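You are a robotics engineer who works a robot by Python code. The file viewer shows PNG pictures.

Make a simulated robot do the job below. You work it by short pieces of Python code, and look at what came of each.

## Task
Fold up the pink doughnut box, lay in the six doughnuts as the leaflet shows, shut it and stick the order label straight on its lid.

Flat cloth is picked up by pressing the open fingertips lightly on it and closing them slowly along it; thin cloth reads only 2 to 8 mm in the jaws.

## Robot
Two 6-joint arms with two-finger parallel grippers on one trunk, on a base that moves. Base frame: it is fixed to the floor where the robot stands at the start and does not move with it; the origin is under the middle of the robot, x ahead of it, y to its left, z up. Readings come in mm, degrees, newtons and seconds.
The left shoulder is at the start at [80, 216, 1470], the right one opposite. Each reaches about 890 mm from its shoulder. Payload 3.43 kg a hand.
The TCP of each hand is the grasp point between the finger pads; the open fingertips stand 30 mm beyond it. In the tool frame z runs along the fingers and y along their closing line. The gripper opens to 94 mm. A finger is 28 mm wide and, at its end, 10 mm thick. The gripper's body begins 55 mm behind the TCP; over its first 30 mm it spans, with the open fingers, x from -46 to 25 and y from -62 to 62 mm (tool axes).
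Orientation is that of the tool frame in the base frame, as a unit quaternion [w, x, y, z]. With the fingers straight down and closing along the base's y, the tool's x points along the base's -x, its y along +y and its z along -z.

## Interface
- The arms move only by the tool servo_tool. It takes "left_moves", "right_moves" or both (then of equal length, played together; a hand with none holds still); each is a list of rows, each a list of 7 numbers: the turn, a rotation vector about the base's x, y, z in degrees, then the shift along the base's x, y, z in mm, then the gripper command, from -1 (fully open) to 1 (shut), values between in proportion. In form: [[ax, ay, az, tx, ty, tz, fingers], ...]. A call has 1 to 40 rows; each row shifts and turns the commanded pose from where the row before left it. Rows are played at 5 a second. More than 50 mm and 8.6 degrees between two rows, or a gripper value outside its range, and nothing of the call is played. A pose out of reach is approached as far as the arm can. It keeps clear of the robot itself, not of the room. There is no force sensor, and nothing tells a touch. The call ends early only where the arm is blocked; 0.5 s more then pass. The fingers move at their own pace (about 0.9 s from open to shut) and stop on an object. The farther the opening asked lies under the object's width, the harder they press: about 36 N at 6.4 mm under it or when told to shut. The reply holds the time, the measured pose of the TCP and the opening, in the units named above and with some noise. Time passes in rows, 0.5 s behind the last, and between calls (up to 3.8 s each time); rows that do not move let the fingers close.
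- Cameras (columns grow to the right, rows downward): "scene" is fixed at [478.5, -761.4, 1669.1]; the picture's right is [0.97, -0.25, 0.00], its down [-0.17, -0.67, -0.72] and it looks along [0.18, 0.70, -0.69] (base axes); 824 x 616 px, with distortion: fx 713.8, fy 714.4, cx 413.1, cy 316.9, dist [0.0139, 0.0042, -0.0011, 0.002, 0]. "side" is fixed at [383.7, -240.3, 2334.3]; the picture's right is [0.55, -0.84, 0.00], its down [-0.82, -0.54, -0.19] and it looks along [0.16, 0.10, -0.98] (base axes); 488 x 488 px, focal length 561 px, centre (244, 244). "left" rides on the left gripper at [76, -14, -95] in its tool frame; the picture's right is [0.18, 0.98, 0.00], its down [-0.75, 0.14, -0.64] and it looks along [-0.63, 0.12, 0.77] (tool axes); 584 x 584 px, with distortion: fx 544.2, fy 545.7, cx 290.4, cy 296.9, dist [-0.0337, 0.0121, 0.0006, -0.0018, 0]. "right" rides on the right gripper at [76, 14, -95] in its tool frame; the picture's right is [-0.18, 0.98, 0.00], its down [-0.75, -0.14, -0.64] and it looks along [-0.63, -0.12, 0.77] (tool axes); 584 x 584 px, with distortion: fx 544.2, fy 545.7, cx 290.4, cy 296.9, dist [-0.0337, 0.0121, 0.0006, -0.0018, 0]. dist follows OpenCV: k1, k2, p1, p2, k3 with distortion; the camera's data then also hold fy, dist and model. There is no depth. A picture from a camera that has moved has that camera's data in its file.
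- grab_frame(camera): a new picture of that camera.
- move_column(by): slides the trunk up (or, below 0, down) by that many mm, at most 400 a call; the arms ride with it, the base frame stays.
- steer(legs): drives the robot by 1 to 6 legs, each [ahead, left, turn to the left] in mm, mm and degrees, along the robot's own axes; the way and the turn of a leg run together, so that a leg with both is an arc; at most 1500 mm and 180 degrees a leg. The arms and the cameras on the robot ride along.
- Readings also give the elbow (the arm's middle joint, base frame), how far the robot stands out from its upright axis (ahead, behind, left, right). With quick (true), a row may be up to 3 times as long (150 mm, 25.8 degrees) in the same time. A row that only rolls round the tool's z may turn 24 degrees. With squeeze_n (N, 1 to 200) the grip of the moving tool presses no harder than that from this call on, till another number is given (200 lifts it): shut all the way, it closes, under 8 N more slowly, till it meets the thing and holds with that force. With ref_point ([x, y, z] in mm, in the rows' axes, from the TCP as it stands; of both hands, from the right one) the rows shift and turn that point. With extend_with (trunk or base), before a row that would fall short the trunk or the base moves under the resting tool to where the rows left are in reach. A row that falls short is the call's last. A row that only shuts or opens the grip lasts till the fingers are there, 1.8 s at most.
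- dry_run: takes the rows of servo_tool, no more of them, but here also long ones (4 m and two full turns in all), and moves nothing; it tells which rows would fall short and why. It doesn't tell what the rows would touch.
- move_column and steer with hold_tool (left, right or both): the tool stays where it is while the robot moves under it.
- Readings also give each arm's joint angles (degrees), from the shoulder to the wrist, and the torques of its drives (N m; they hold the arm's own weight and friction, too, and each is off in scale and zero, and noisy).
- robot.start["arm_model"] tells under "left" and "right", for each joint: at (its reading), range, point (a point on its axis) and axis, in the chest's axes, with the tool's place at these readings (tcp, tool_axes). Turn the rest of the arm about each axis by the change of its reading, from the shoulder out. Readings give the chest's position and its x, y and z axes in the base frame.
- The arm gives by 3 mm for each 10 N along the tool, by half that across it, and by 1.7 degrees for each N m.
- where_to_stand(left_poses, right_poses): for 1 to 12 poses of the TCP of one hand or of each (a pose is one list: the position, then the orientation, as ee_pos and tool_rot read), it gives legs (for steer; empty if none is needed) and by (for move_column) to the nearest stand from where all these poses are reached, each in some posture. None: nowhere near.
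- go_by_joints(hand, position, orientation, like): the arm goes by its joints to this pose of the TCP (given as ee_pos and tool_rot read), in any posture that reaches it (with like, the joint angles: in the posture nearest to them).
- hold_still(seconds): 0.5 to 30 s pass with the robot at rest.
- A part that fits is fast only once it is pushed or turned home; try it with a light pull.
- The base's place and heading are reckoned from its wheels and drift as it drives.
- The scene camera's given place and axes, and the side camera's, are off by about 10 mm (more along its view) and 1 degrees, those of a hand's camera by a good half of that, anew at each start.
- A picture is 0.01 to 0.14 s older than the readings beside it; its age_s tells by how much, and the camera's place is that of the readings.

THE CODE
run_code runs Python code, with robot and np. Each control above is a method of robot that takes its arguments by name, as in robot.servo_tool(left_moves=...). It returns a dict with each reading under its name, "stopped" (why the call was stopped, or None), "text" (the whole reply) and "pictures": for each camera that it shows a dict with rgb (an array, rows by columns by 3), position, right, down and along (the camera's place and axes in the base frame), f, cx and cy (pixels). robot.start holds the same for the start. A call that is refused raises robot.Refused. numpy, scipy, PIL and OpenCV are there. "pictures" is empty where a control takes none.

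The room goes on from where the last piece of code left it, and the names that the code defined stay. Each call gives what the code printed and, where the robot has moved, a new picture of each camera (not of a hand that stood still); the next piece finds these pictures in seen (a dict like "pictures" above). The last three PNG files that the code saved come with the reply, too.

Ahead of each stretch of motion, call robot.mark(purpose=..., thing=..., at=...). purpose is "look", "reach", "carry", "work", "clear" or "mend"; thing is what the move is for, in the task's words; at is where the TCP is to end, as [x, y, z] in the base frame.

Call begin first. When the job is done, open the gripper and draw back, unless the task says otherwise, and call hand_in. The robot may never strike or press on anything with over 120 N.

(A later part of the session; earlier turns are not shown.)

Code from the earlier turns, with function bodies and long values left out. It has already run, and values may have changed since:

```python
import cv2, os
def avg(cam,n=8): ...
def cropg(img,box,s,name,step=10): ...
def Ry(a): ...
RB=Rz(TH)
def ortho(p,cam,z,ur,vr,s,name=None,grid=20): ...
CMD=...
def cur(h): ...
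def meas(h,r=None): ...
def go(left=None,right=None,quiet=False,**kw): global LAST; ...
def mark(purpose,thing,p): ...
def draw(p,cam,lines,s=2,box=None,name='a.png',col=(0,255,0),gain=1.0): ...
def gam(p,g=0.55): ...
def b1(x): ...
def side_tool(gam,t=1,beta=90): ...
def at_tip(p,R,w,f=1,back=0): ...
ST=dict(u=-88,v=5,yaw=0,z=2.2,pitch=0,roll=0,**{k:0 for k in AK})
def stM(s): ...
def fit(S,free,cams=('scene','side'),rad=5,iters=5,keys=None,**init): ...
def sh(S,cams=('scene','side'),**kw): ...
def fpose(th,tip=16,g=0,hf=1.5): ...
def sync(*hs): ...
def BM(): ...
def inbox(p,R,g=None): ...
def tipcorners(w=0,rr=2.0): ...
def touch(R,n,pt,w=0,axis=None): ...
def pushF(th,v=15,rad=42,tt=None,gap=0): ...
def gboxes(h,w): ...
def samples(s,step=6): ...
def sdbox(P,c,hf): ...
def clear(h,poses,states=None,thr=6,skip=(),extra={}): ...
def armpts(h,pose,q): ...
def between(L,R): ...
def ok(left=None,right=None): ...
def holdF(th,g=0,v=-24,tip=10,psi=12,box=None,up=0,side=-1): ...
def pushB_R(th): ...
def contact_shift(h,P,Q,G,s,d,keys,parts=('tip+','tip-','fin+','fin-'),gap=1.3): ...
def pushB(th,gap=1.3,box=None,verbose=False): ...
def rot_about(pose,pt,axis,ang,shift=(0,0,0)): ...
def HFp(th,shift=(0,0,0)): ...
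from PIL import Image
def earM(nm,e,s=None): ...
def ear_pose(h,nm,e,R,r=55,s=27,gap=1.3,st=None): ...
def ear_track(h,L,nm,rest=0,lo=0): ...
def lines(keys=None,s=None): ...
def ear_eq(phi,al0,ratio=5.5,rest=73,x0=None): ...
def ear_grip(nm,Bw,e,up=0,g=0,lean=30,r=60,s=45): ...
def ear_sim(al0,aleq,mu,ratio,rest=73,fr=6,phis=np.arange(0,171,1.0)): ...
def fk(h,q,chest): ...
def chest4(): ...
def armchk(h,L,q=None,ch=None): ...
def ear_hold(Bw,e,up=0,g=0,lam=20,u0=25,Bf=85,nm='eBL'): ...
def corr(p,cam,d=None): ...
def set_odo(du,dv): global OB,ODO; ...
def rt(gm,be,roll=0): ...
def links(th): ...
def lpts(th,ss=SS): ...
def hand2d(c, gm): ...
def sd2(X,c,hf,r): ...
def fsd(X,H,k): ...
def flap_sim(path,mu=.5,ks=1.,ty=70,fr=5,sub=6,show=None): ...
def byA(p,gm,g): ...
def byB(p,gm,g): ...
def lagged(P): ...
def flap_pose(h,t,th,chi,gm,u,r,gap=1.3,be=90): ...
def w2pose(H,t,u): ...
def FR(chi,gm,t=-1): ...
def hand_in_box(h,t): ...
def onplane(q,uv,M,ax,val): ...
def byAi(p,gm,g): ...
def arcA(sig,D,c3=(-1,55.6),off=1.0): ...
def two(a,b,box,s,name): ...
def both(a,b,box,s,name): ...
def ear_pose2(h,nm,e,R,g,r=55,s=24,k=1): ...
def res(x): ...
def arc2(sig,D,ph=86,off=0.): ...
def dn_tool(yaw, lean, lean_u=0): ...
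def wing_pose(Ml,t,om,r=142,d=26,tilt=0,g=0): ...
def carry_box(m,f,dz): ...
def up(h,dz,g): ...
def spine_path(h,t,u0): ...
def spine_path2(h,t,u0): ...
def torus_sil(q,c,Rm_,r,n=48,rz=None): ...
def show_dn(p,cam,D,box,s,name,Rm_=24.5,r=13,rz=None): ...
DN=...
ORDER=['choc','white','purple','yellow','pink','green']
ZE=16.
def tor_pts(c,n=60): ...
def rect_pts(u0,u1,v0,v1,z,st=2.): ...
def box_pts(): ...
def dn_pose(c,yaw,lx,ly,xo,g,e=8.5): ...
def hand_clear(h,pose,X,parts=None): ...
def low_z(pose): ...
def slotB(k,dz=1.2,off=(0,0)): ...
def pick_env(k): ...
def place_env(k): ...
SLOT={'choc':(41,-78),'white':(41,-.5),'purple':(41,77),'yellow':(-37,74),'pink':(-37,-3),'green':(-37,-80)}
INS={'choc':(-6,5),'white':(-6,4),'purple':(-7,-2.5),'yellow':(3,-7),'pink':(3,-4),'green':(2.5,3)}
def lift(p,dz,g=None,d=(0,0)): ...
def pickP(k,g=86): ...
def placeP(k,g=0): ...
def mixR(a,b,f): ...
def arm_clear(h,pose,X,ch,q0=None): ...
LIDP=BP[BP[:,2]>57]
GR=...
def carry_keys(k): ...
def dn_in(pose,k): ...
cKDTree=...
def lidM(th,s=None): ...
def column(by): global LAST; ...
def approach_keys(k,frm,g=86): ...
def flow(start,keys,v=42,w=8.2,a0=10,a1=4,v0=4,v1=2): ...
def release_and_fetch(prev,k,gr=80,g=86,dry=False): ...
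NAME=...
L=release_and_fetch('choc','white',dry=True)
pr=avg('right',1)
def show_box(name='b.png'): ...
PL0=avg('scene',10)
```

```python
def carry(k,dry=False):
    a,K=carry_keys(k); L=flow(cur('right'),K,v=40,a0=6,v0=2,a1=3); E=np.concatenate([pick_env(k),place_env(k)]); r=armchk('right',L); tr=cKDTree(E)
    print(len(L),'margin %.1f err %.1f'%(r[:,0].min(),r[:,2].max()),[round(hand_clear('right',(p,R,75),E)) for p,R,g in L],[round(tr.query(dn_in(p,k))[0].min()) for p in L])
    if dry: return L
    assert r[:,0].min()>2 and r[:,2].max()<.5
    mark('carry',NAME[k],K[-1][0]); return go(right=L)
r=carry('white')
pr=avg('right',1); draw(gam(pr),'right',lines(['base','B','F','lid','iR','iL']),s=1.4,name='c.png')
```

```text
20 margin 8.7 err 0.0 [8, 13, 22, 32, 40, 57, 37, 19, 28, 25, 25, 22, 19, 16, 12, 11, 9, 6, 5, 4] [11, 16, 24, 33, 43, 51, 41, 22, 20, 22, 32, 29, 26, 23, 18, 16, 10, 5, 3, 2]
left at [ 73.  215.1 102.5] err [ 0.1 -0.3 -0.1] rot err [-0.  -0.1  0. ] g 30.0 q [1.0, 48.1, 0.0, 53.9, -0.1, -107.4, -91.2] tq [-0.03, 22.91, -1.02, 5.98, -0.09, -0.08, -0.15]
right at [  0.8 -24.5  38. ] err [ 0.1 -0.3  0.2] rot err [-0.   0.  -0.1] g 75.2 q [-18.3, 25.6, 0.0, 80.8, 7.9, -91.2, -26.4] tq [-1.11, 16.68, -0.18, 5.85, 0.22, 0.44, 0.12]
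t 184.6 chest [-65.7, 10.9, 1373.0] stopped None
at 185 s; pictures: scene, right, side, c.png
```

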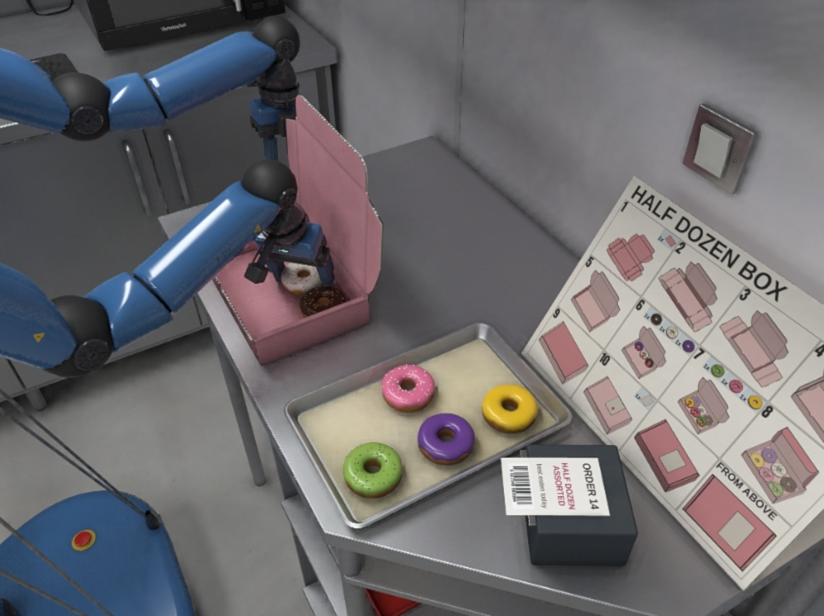

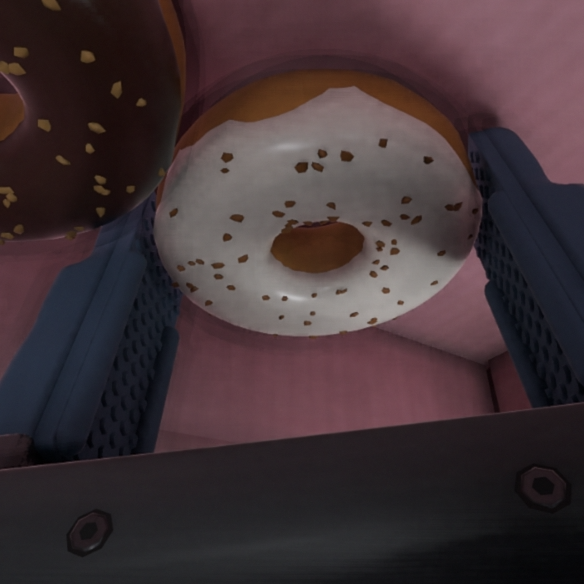

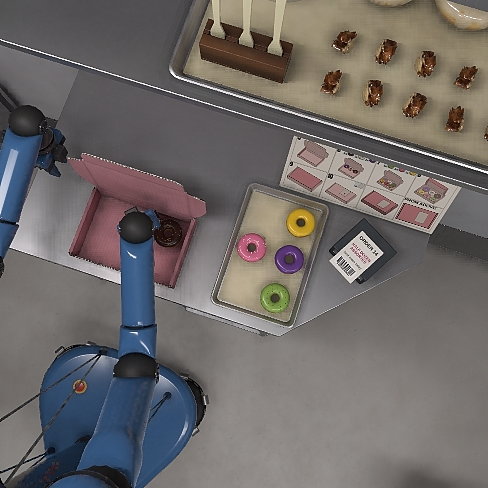

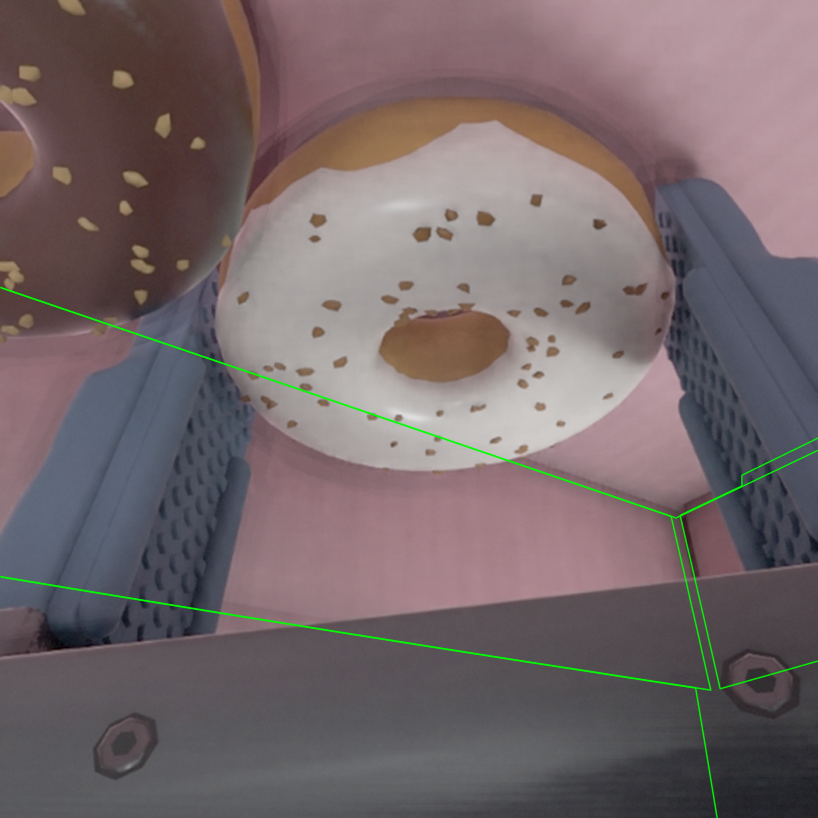

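```python
r=release_and_fetch('white','purple',gr=81,g=87)
pr=avg('right',1); show_dn(gam(pr),'right',{'c':(*DN['purple'],ZE)},(0,0,584,584),1.2,'c.png',r=13.,rz=14.5); show_box()
```

```text
19 margin 8.3 err 0.0 [2, 3, 12, 16, 16, 16, 16, 37, 57, 52, 46, 41, 36, 37, 29, 17, 12, 8, 5] low 3.8
left at [ 73.1 215.  102.5] err [ 0.2 -0.5 -0.1] rot err [-0.  -0.1  0. ] g 30.0 q [1.0, 48.1, 0.0, 53.9, -0.1, -107.4, -91.2] tq [0.09, 22.78, -0.96, 6.04, -0.08, -0.06, -0.16]
right at [  32.1 -420.6   36.2] err [-0.3  0.4 -0.1] rot err [-0.1  0.5 -0.1] g 74.8 q [25.0, 37.9, 0.0, 59.6, 16.4, -93.9, -76.2] tq [-1.17, 19.53, -0.39, 5.65, 0.46, 0.1, 0.11]
t 190.8 chest [-65.5, 10.7, 1373.0] stopped None
at 191 s; pictures: scene, right, side, c.png, b.png
```

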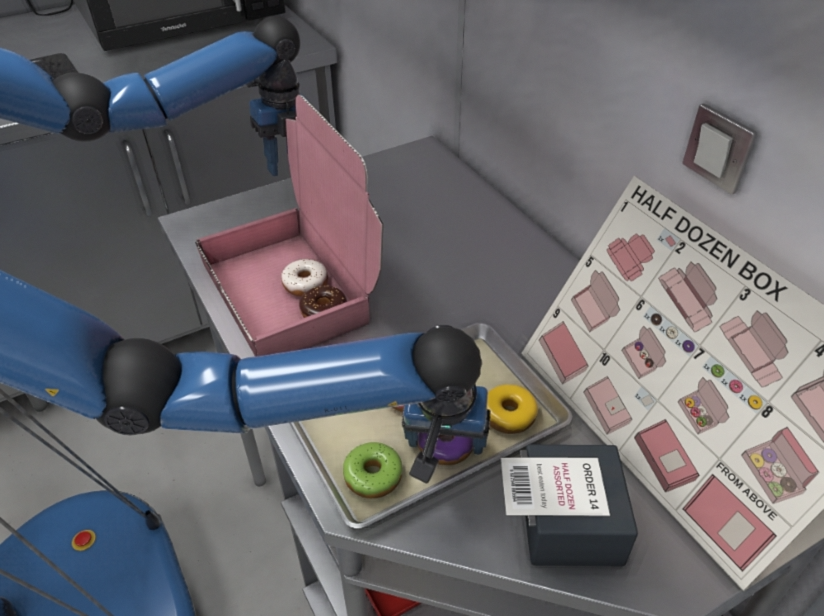

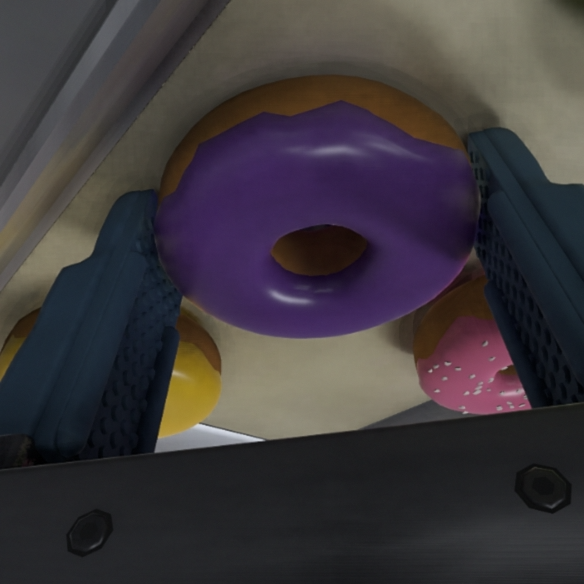

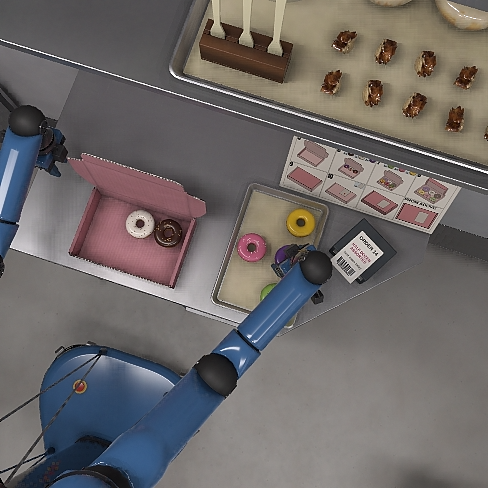

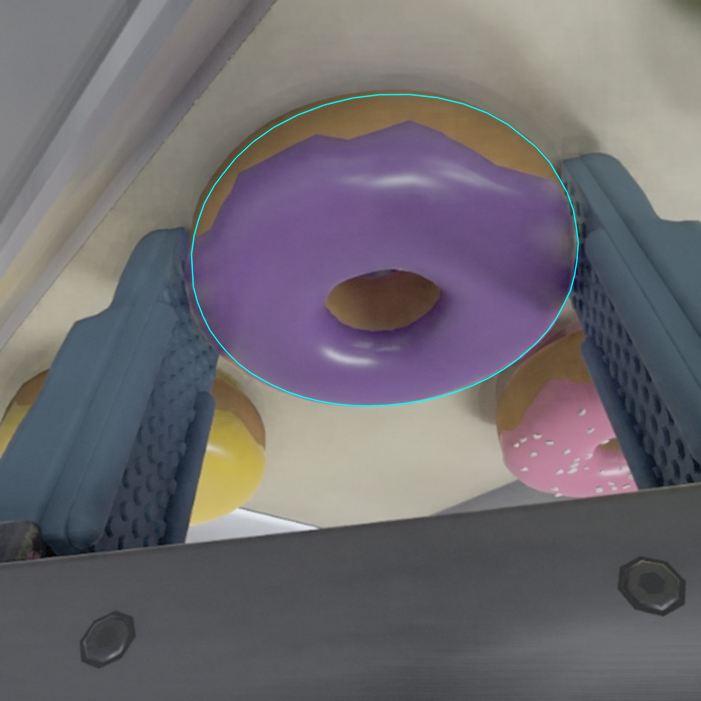

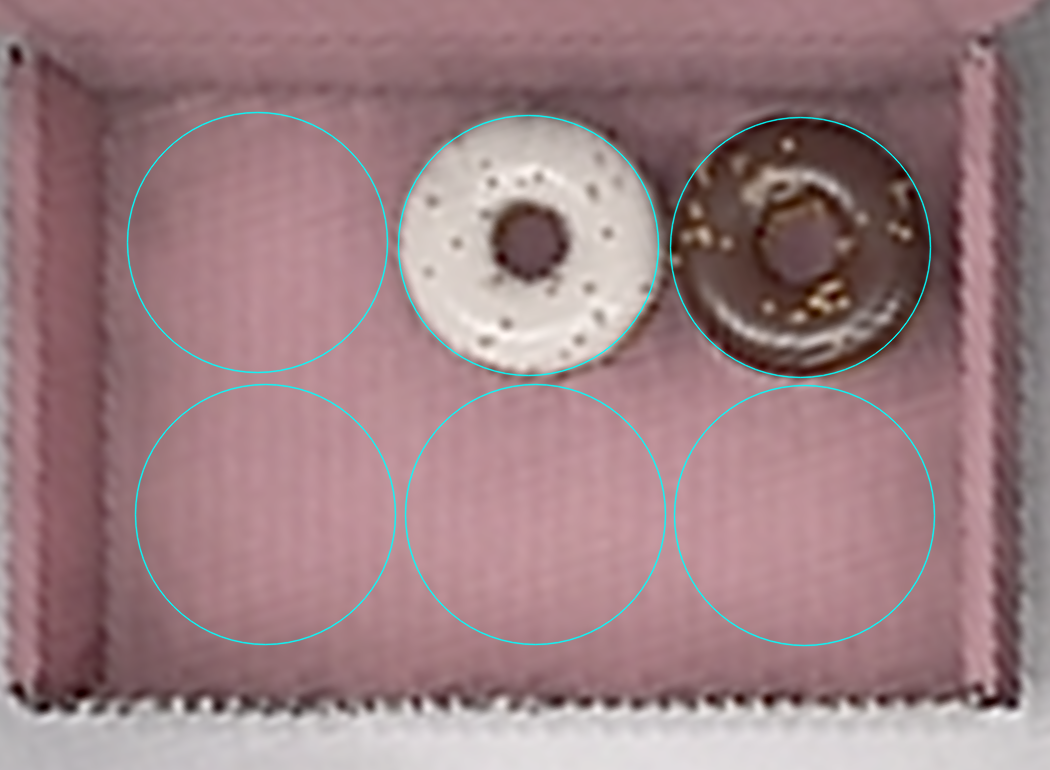

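```python
SLOT['purple']=(40.5,77)
L=carry('purple',dry=True); between([cur('left')],L[-10:])
r=carry('purple')
pr=avg('right',1); draw(gam(pr),'right',lines(['base','B','F','lid','iR','iL']),s=1.4,name='c.png')
```

```text
24 margin 9.5 err 0.0 [11, 17, 27, 35, 36, 40, 45, 50, 50, 26, 19, 20, 20, 19, 19, 19, 19, 18, 12, 10, 4, 3, 4, 4] [15, 20, 30, 29, 30, 37, 45, 49, 37, 26, 22, 23, 27, 26, 26, 26, 25, 24, 17, 12, 5, 3, 3, 3]
between hands (104, 4)
24 margin 9.5 err 0.0 [11, 17, 27, 35, 36, 40, 45, 50, 50, 26, 19, 20, 20, 19, 19, 19, 19, 18, 12, 10, 4, 3, 4, 4] [15, 20, 30, 29, 30, 37, 45, 49, 37, 26, 22, 23, 27, 26, 26, 26, 25, 24, 17, 12, 5, 3, 3, 3]
left at [ 73.  215.1 102.5] err [ 0.1 -0.3 -0.1] rot err [-0.  -0.1  0. ] g 30.0 q [1.0, 48.1, 0.0, 53.9, -0.1, -107.4, -91.2] tq [0.01, 23.0, -0.92, 6.01, -0.08, -0.07, -0.13]
right at [-0.5 52.4 38.4] err [-1.2 -0.7  0.9] rot err [-0.  -0.1 -0. ] g 74.8 q [-26.1, 30.5, 0.0, 72.4, 6.0, -87.1, -20.4] tq [-0.99, 17.2, -0.31, 6.47, 0.23, 0.33, 0.13]
t 195.9 chest [-65.6, 10.9, 1373.0] stopped None
at 196 s; pictures: scene, right, side, c.png
```

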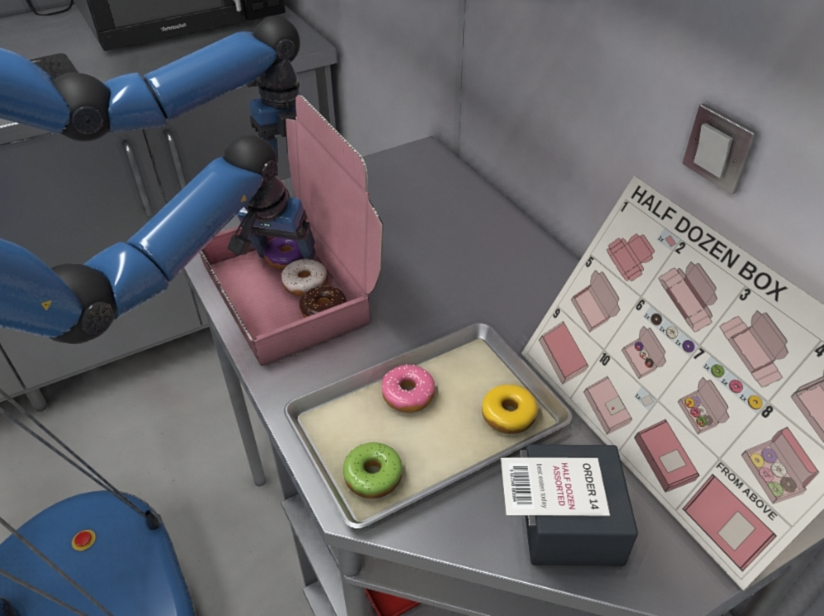

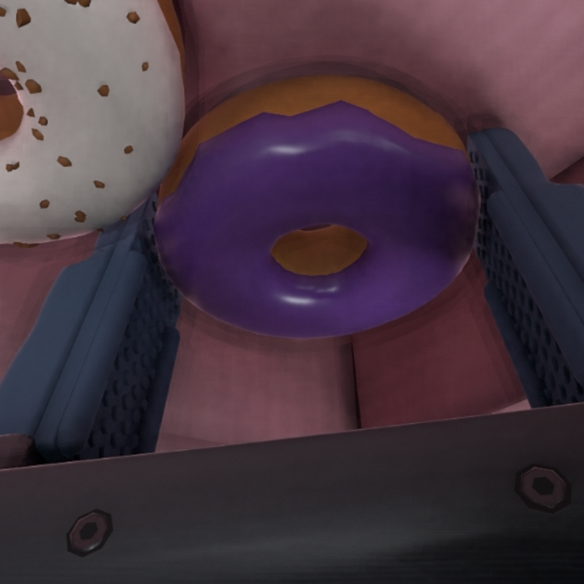

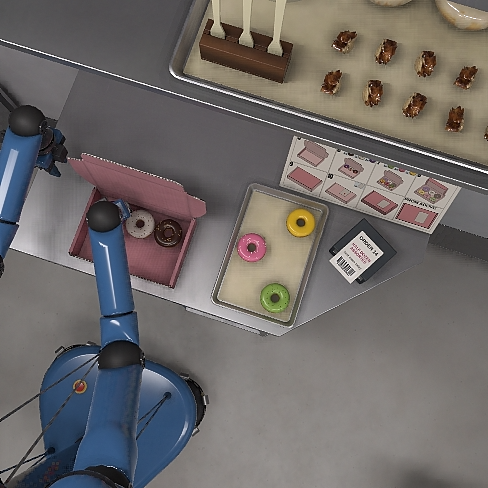

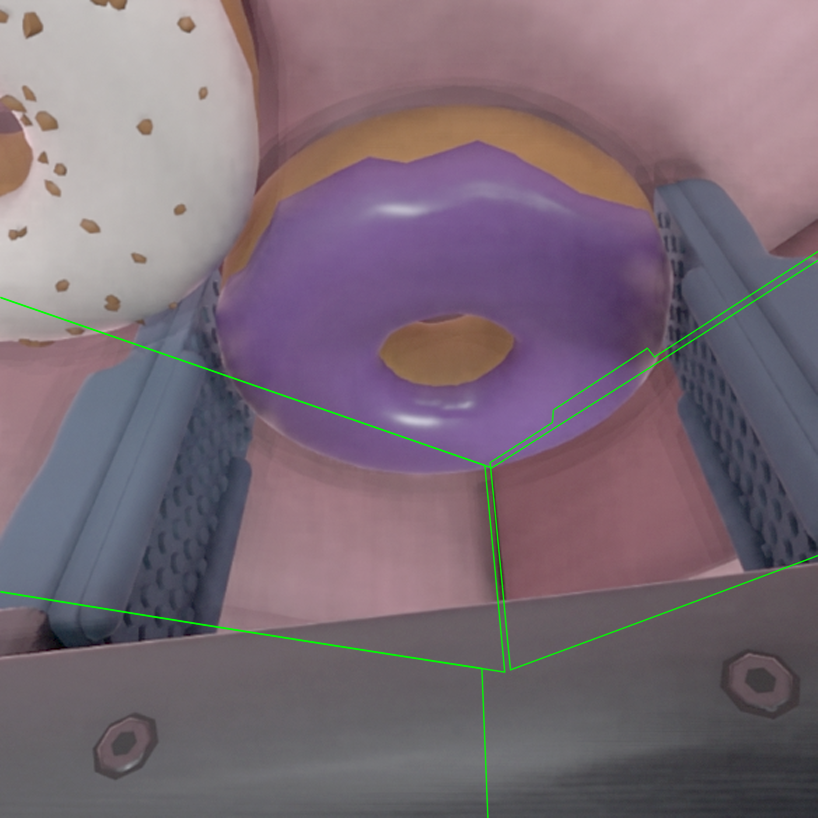

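```python
SLOT['purple']=(39.5,76.5); SLOT['yellow']=(-37.5,74)
E2=place_env('yellow'); E1=pick_env('yellow'); out=[]
for ly in(15,17,19):
  for xo in(0,2,4,6):
    for lx in(0,-2.5):
      for y in(30,35,40,45):
        P=dn_pose(slotB('yellow'),y,lx,ly,xo,80); out.append((round(hand_clear('right',P,E2),1),ly,xo,lx,y,round(low_z(P)-1.2,1)))
out.sort(reverse=True); print(out[:14])
for ly in(15,17,19):
  for y in(-52,-45,-38):
    P=dn_pose([*DN['yellow'],ZE],y,-2.5,ly,3,86); r=armchk('right',[P])[0]; print(ly,y,round(hand_clear('right',P,E1),1),'err %.1f q4 %.0f'%(r[2],r[5]))
```

```text
[(np.float64(3.3), 17, 4, -2.5, 40, np.float64(3.1)), (np.float64(3.0), 15, 0, -2.5, 35, np.float64(2.3)), (np.float64(2.9), 15, 4, -2.5, 40, np.float64(3.3)), (np.float64(2.9), 15, 2, -2.5, 40, np.float64(2.8)), (np.float64(2.7), 19, 2, -2.5, 35, np.float64(2.3)), (np.float64(2.6), 17, 0, -2.5, 35, np.float64(1.9)), (np.float64(2.3), 17, 2, -2.5, 35, np.float64(2.5)), (np.float64(2.3), 15, 0, 0, 35, np.float64(4.4)), (np.float64(2.2), 19, 6, -2.5, 40, np.float64(3.6)), (np.float64(2.2), 19, 4, -2.5, 40, np.float64(2.9)), (np.float64(2.2), 17, 6, -2.5, 40, np.float64(3.7)), (np.float64(2.2), 15, 4, 0, 40, np.float64(5.5)), (np.float64(1.9), 17, 2, -2.5, 40, np.float64(2.5)), (np.float64(1.9), 15, 2, -2.5, 35, np.float64(2.8))]
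15 -52 4.5 err 1.7 q4 12
15 -45 1.6 err 0.0 q4 16
15 -38 -0.4 err 0.0 q4 22
17 -52 4.8 err 0.0 q4 22
17 -45 1.8 err 0.0 q4 27
17 -38 0.0 err 0.0 q4 30
19 -52 5.0 err 0.0 q4 29
19 -45 2.0 err 0.0 q4 33
19 -38 0.3 err 0.0 q4 35
at 196 s; pictures: none, as the robot has not moved
```

```python
GR['yellow']=(-50,38,-1,17,3)
print(hand_clear('right',placeP('yellow',80),E2),hand_clear('right',pickP('yellow'),E1),low_z(pickP('yellow')))
L=release_and_fetch('purple','yellow',gr=80.5,g=86,dry=True)
print([round(arm_clear('right',p,LIDP[::3],chest4())) for p in L[::2]])
r=release_and_fetch('purple','yellow',gr=80.5,g=86)
pr=avg('right',1); show_dn(gam(pr),'right',{'c':(*DN['yellow'],ZE)},(0,0,584,584),1.2,'c.png',r=13.,rz=14.5); show_box()
```

```text
2.564898991006409 4.386081779119625 4.0418507123092695
23 margin 13.9 err 0.0 [2, 3, 12, 17, 22, 26, 30, 30, 41, 29, 40, 32, 45, 42, 48, 61, 57, 43, 30, 18, 10, 7, 4] low 4.0
[64, 75, 101, 112, 118, 123, 97, 85, 106, 123, 122, 122]
23 margin 13.9 err 0.0 [2, 3, 12, 17, 22, 26, 30, 30, 41, 29, 40, 32, 45, 42, 48, 61, 57, 43, 30, 18, 10, 7, 4] low 4.0
left at [ 73.  215.  102.5] err [ 0.1 -0.4 -0.1] rot err [-0.  -0.1  0. ] g 30.0 q [1.0, 48.1, 0.0, 53.9, -0.1, -107.4, -91.2] tq [0.05, 22.99, -1.01, 6.04, -0.08, -0.12, -0.14]
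right at [ 135.3 -415.1   39.1] err [-1.2 -2.5  1.7] rot err [-0.   0.1 -0.1] g 74.9 q [13.0, 58.5, 0.0, 20.0, -10.4, -64.8, 40.5] tq [-1.33, 21.73, -0.17, 5.58, 0.03, 0.18, 0.11]
t 203.0 chest [-65.6, 10.8, 1373.0] stopped None
at 203 s; pictures: scene, right, side, c.png, b.png
```

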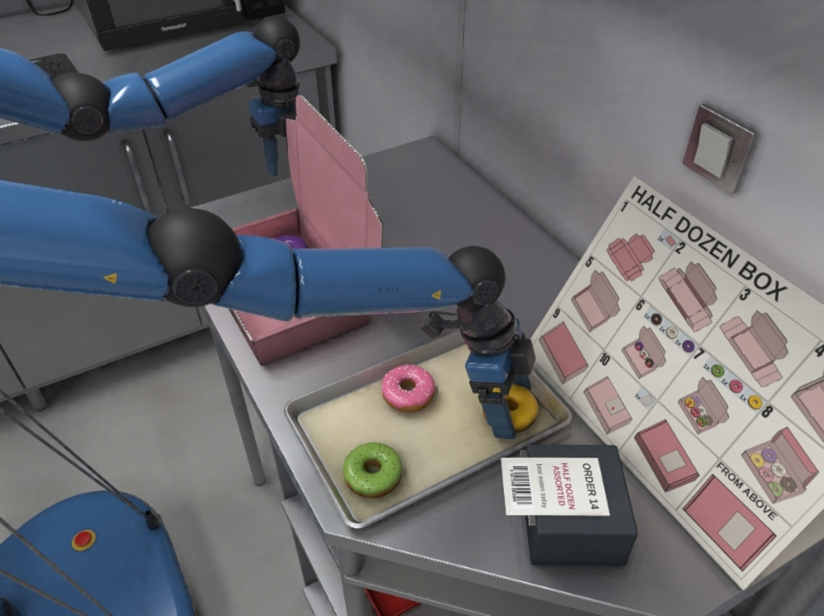

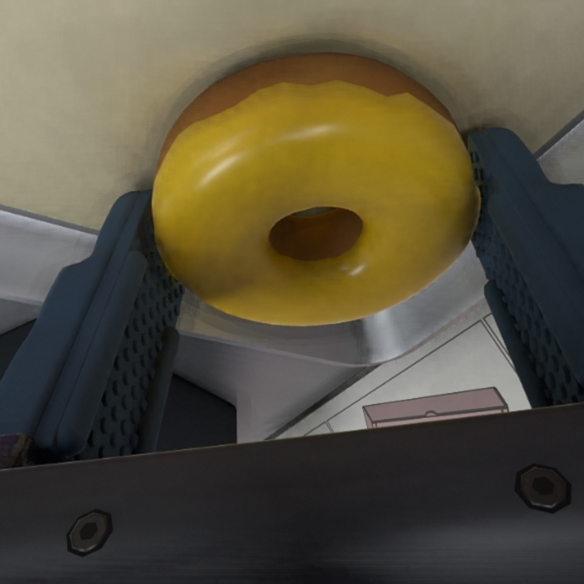

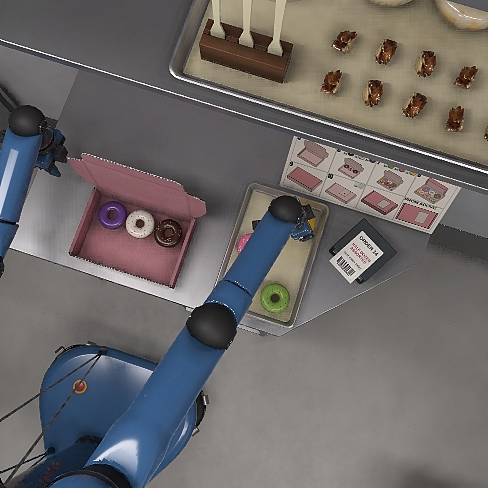

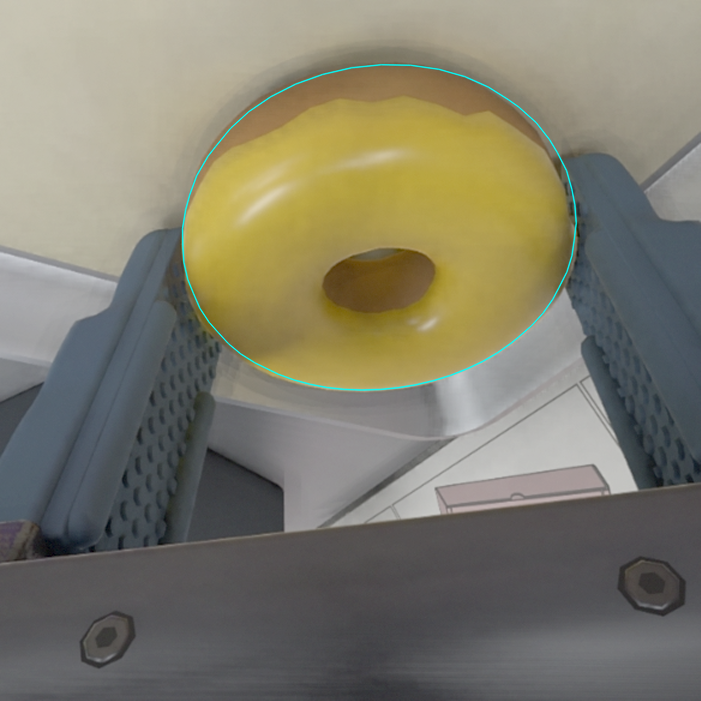

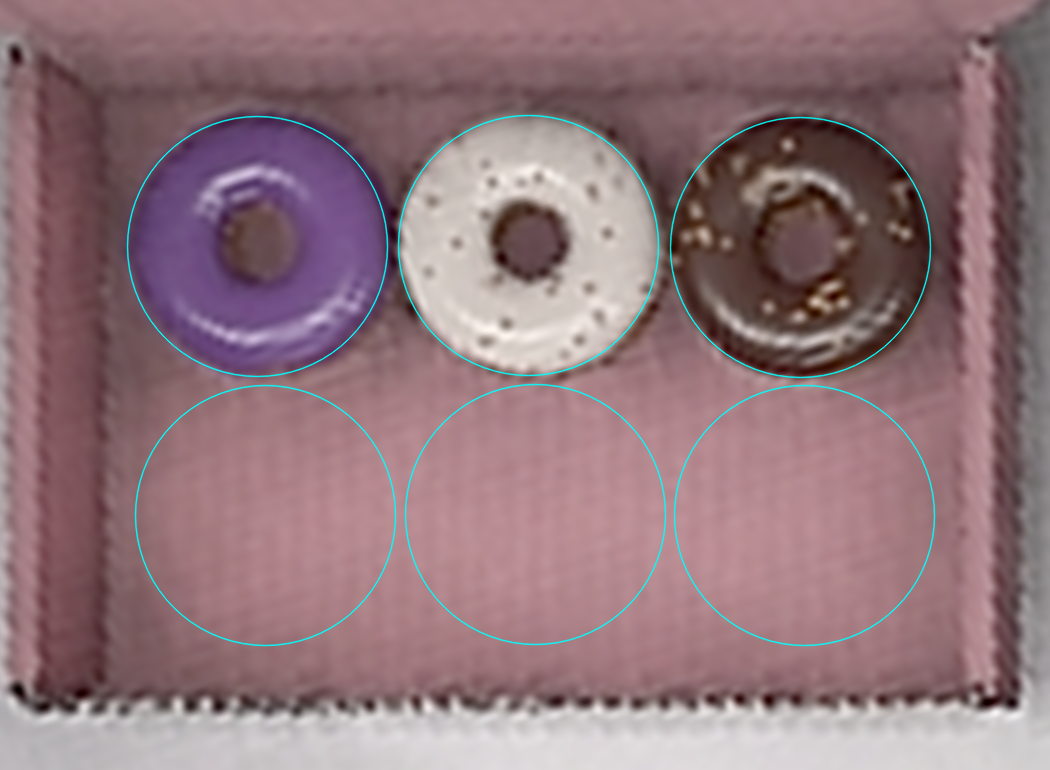

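```python
EE={}
def regrip_geom(k):
    p,R,g=meas('right'); rel=R.T@(np.array([*DN[k],ZE])-p); y1,y2,lx,ly,xo=GR[k]; GR[k]=(y1,y2,lx,ly,rel[0]); EE[k]=30-rel[2]; print('xo %.1f y %.1f e %.1f'%(rel[0],rel[1],EE[k]))
def placeP(k,g=0): y1,y2,lx,ly,xo=GR[k]; return dn_pose(slotB(k),y2,lx,ly,xo,g,e=EE.get(k,8.5))
regrip_geom('yellow'); print(hand_clear('right',placeP('yellow',80),place_env('yellow')))
p1=avg('right',1)
mark('carry',NAME['yellow'],placeP('yellow')[0])
column(115)
p2=avg('right',1); two(p1,p2,(60,20,540,420),1.2,'c.png')
```

```text
xo 4.6 y 2.5 e 7.2
1.8838866652022928
left at [ 72.  215.  216.7] err [-0.9 -0.4 -0.9] rot err [-0.  -0.1  0. ] g 30.0 q [1.0, 48.1, 0.0, 53.8, -0.1, -107.3, -91.2] tq [-0.09, 23.47, -0.86, 6.38, -0.08, -0.18, -0.12]
right at [ 135.  -413.3  153.2] err [-1.5 -0.6  0.8] rot err [-0.   0.1 -0.1] g 74.9 q [13.1, 58.3, 0.0, 20.5, -10.4, -65.0, 40.4] tq [-1.28, 23.79, -0.25, 5.8, -0.07, 0.41, 0.13]
t 205.0 chest [-65.6, 10.6, 1486.3] stopped None
at 205 s; pictures: scene, right, left, side, c.png
```

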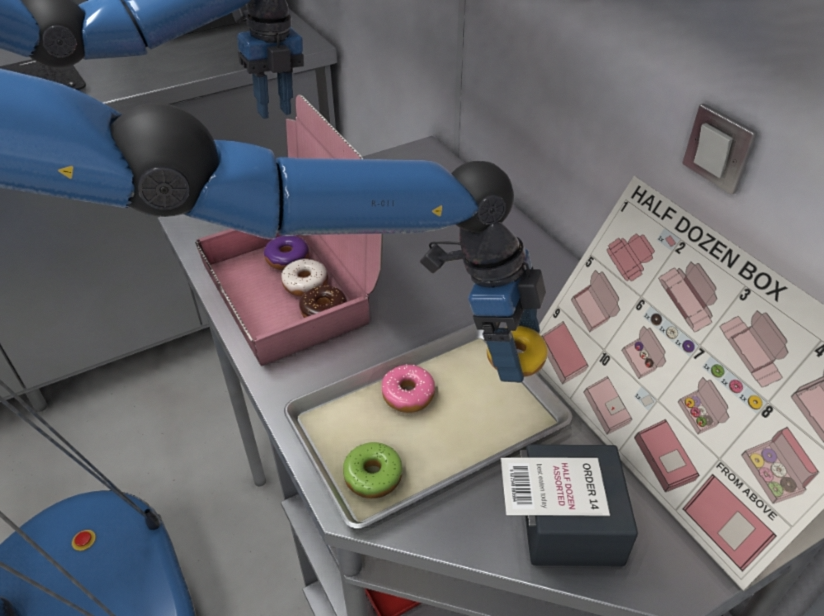

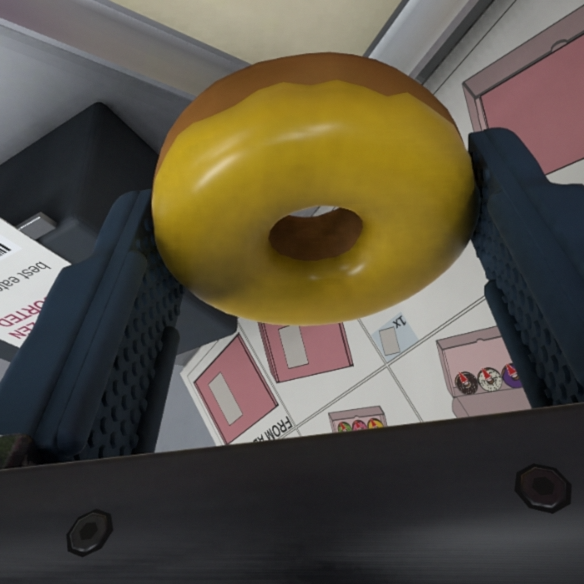

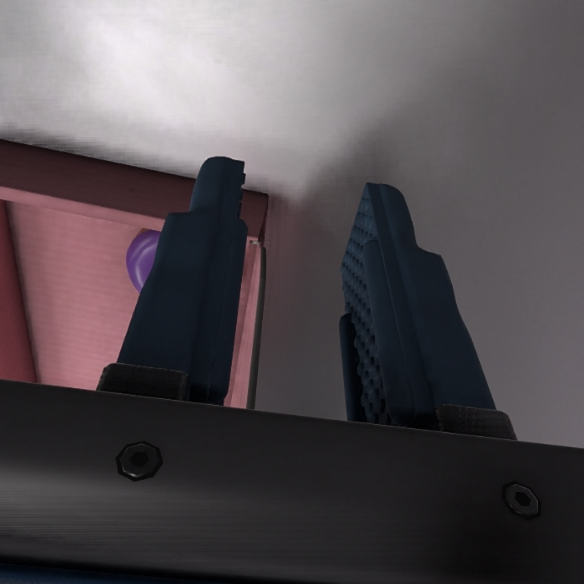

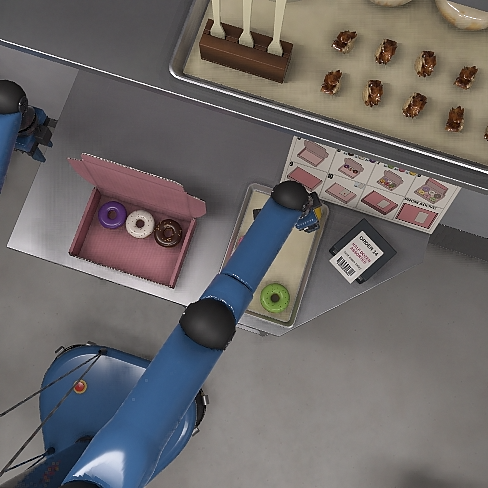

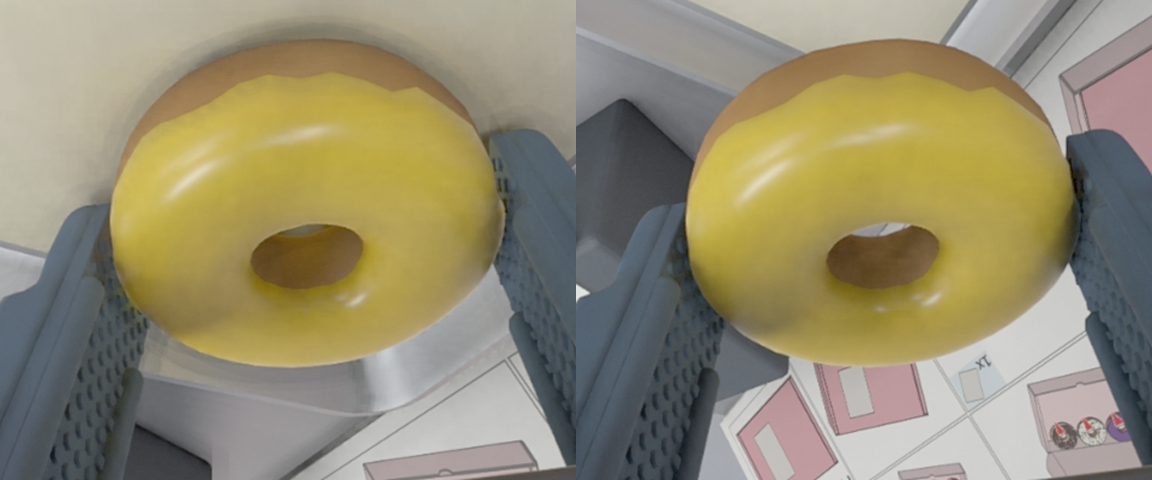

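```python
LEAF=avg('right',5)
k='yellow'; a,K=carry_keys(k); c=cur('right')
K=[(np.array([40,-325,135.]),Ry(-3)@mixR(c[1],K[-1][1],.25),0)]+K[2:]
L=flow(c,K,v=40,a0=8,v0=2,a1=3); E=np.concatenate([pick_env(k),place_env(k)]); r=armchk('right',L); tr=cKDTree(E)
print(len(L),'margin %.1f err %.1f'%(r[:,0].min(),r[:,2].max()),[round(hand_clear('right',(p,R,75),E)) for p,R,g in L],[round(tr.query(dn_in(p,k))[0].min()) for p in L]); between([cur('left')],L[-10:])
assert r[:,0].min()>2 and r[:,2].max()<.5
go(right=L)
pr=avg('right',1); draw(gam(pr),'right',lines(['base','B','F','lid','iR','iL']),s=1.4,name='c.png')
cropg(gam(LEAF,.8)['rgb'],(170,310,370,460),5,'a.png')
```

```text
24 margin 26.6 err 0.0 [99, 95, 95, 92, 78, 70, 68, 76, 60, 31, 29, 31, 23, 36, 34, 32, 29, 27, 15, 12, 10, 8, 5, 4] [103, 104, 92, 80, 74, 70, 66, 67, 62, 39, 21, 20, 25, 25, 26, 26, 27, 26, 21, 14, 6, 3, 3, 3]
between hands (141, 3)
left at [ 73.5 216.4 219.3] err [0.5 1.  1.7] rot err [-0.  -0.1  0. ] g 30.0 q [1.0, 48.2, 0.0, 53.9, -0.1, -107.5, -91.2] tq [-0.04, 23.03, -1.01, 6.03, -0.1, -0.07, -0.13]
right at [-74.2  52.1  41.8] err [-0.3 -1.7  1.5] rot err [-0.   0.2 -0.1] g 74.9 q [-30.8, 18.7, 0.0, 71.4, 3.2, -73.5, -7.5] tq [-1.24, 14.58, -0.25, 5.94, 0.13, 0.39, 0.12]
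t 210.3 chest [-66.0, 10.7, 1486.4] stopped None
at 210 s; pictures: scene, right, side, c.png, a.png
```

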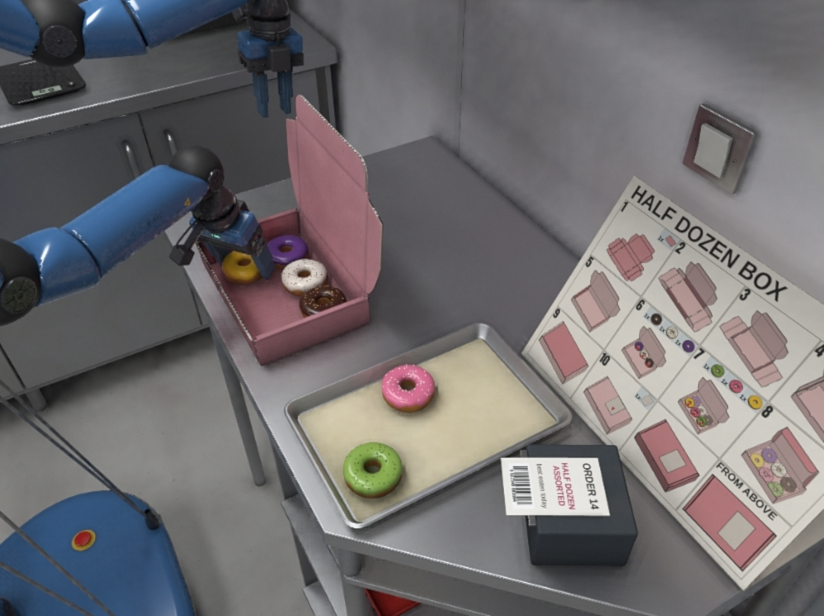

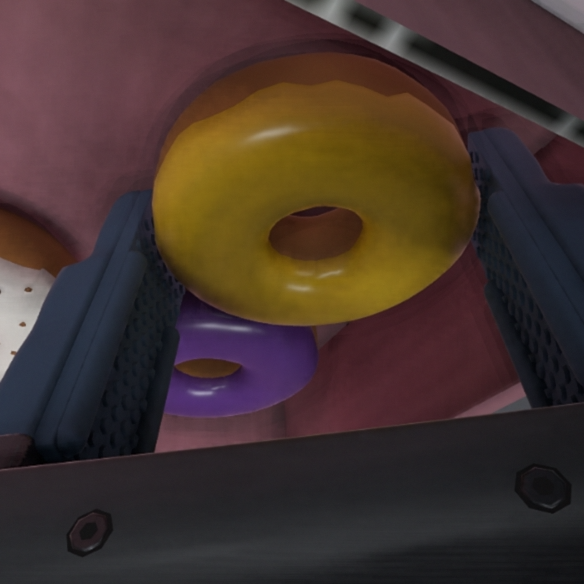

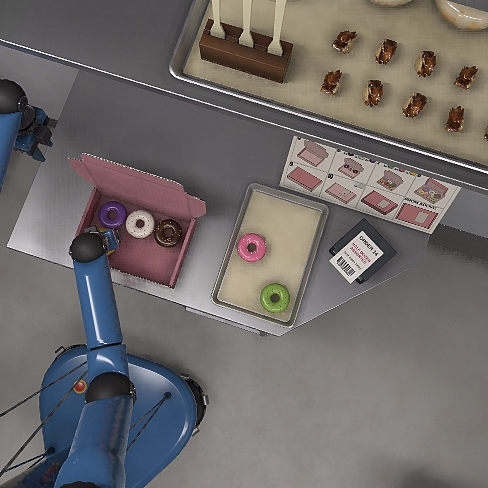

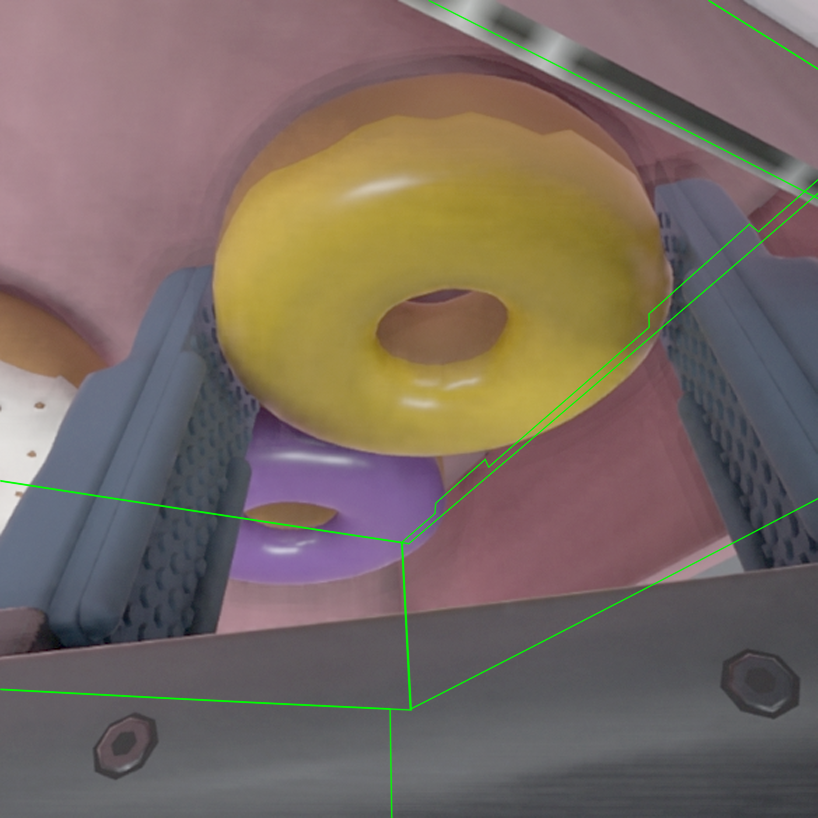

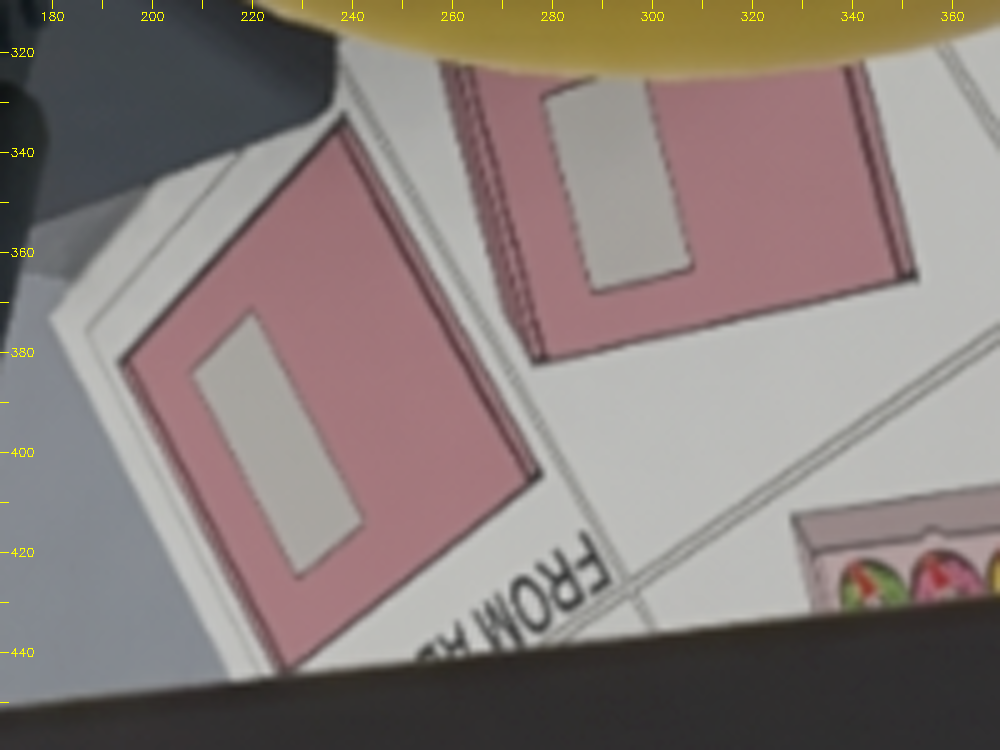

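```python
CMD['right'][0]=CMD['right'][0]+RB@np.array([-.4,-1.2,1.0])
b=placeP('yellow'); go(right=[lift(b,-.5,d=(0,.4))],quiet=True); print(meas('right')[0]-b[0])
L=release_and_fetch('yellow','pink',gr=80.5,g=87,dry=True); print(armchk('right',L)[-1])
r=release_and_fetch('yellow','pink',gr=80.5,g=87)
pr=avg('right',1); show_dn(gam(pr),'right',{'c':(*DN['pink'],ZE)},(0,0,584,584),1.2,'c.png',r=13.,rz=14.5); show_box()
```

```text
[1.4 0.2 0.6]
20 margin 14.1 err 0.0 [1, 3, 15, 25, 26, 27, 27, 28, 28, 40, 59, 58, 49, 42, 36, 29, 17, 10, 7, 5] low 4.8
[ 22.2 448.6   0.    9.5  46.3  24.2   1.6 -73.1 -60. ]
20 margin 14.1 err 0.0 [1, 3, 15, 25, 26, 27, 27, 28, 28, 40, 59, 58, 49, 42, 36, 29, 17, 10, 7, 5] low 4.8
left at [ 73.3 216.5 219.4] err [0.4 1.  1.8] rot err [-0.  -0.1  0. ] g 30.0 q [1.0, 48.2, 0.0, 53.9, -0.1, -107.5, -91.2] tq [-0.06, 22.77, -0.92, 6.01, -0.07, -0.12, -0.11]
right at [  37.6 -313.6   37.4] err [ 0.3  1.1 -0.1] rot err [0.1 0.  0. ] g 74.7 q [9.5, 46.0, 0.0, 24.8, 1.6, -73.5, -60.0] tq [-1.26, 19.88, -0.44, 5.11, 0.07, 0.0, 0.12]
t 217.2 chest [-66.8, 10.4, 1487.4] stopped None
at 217 s; pictures: scene, right, side, c.png, b.png
```

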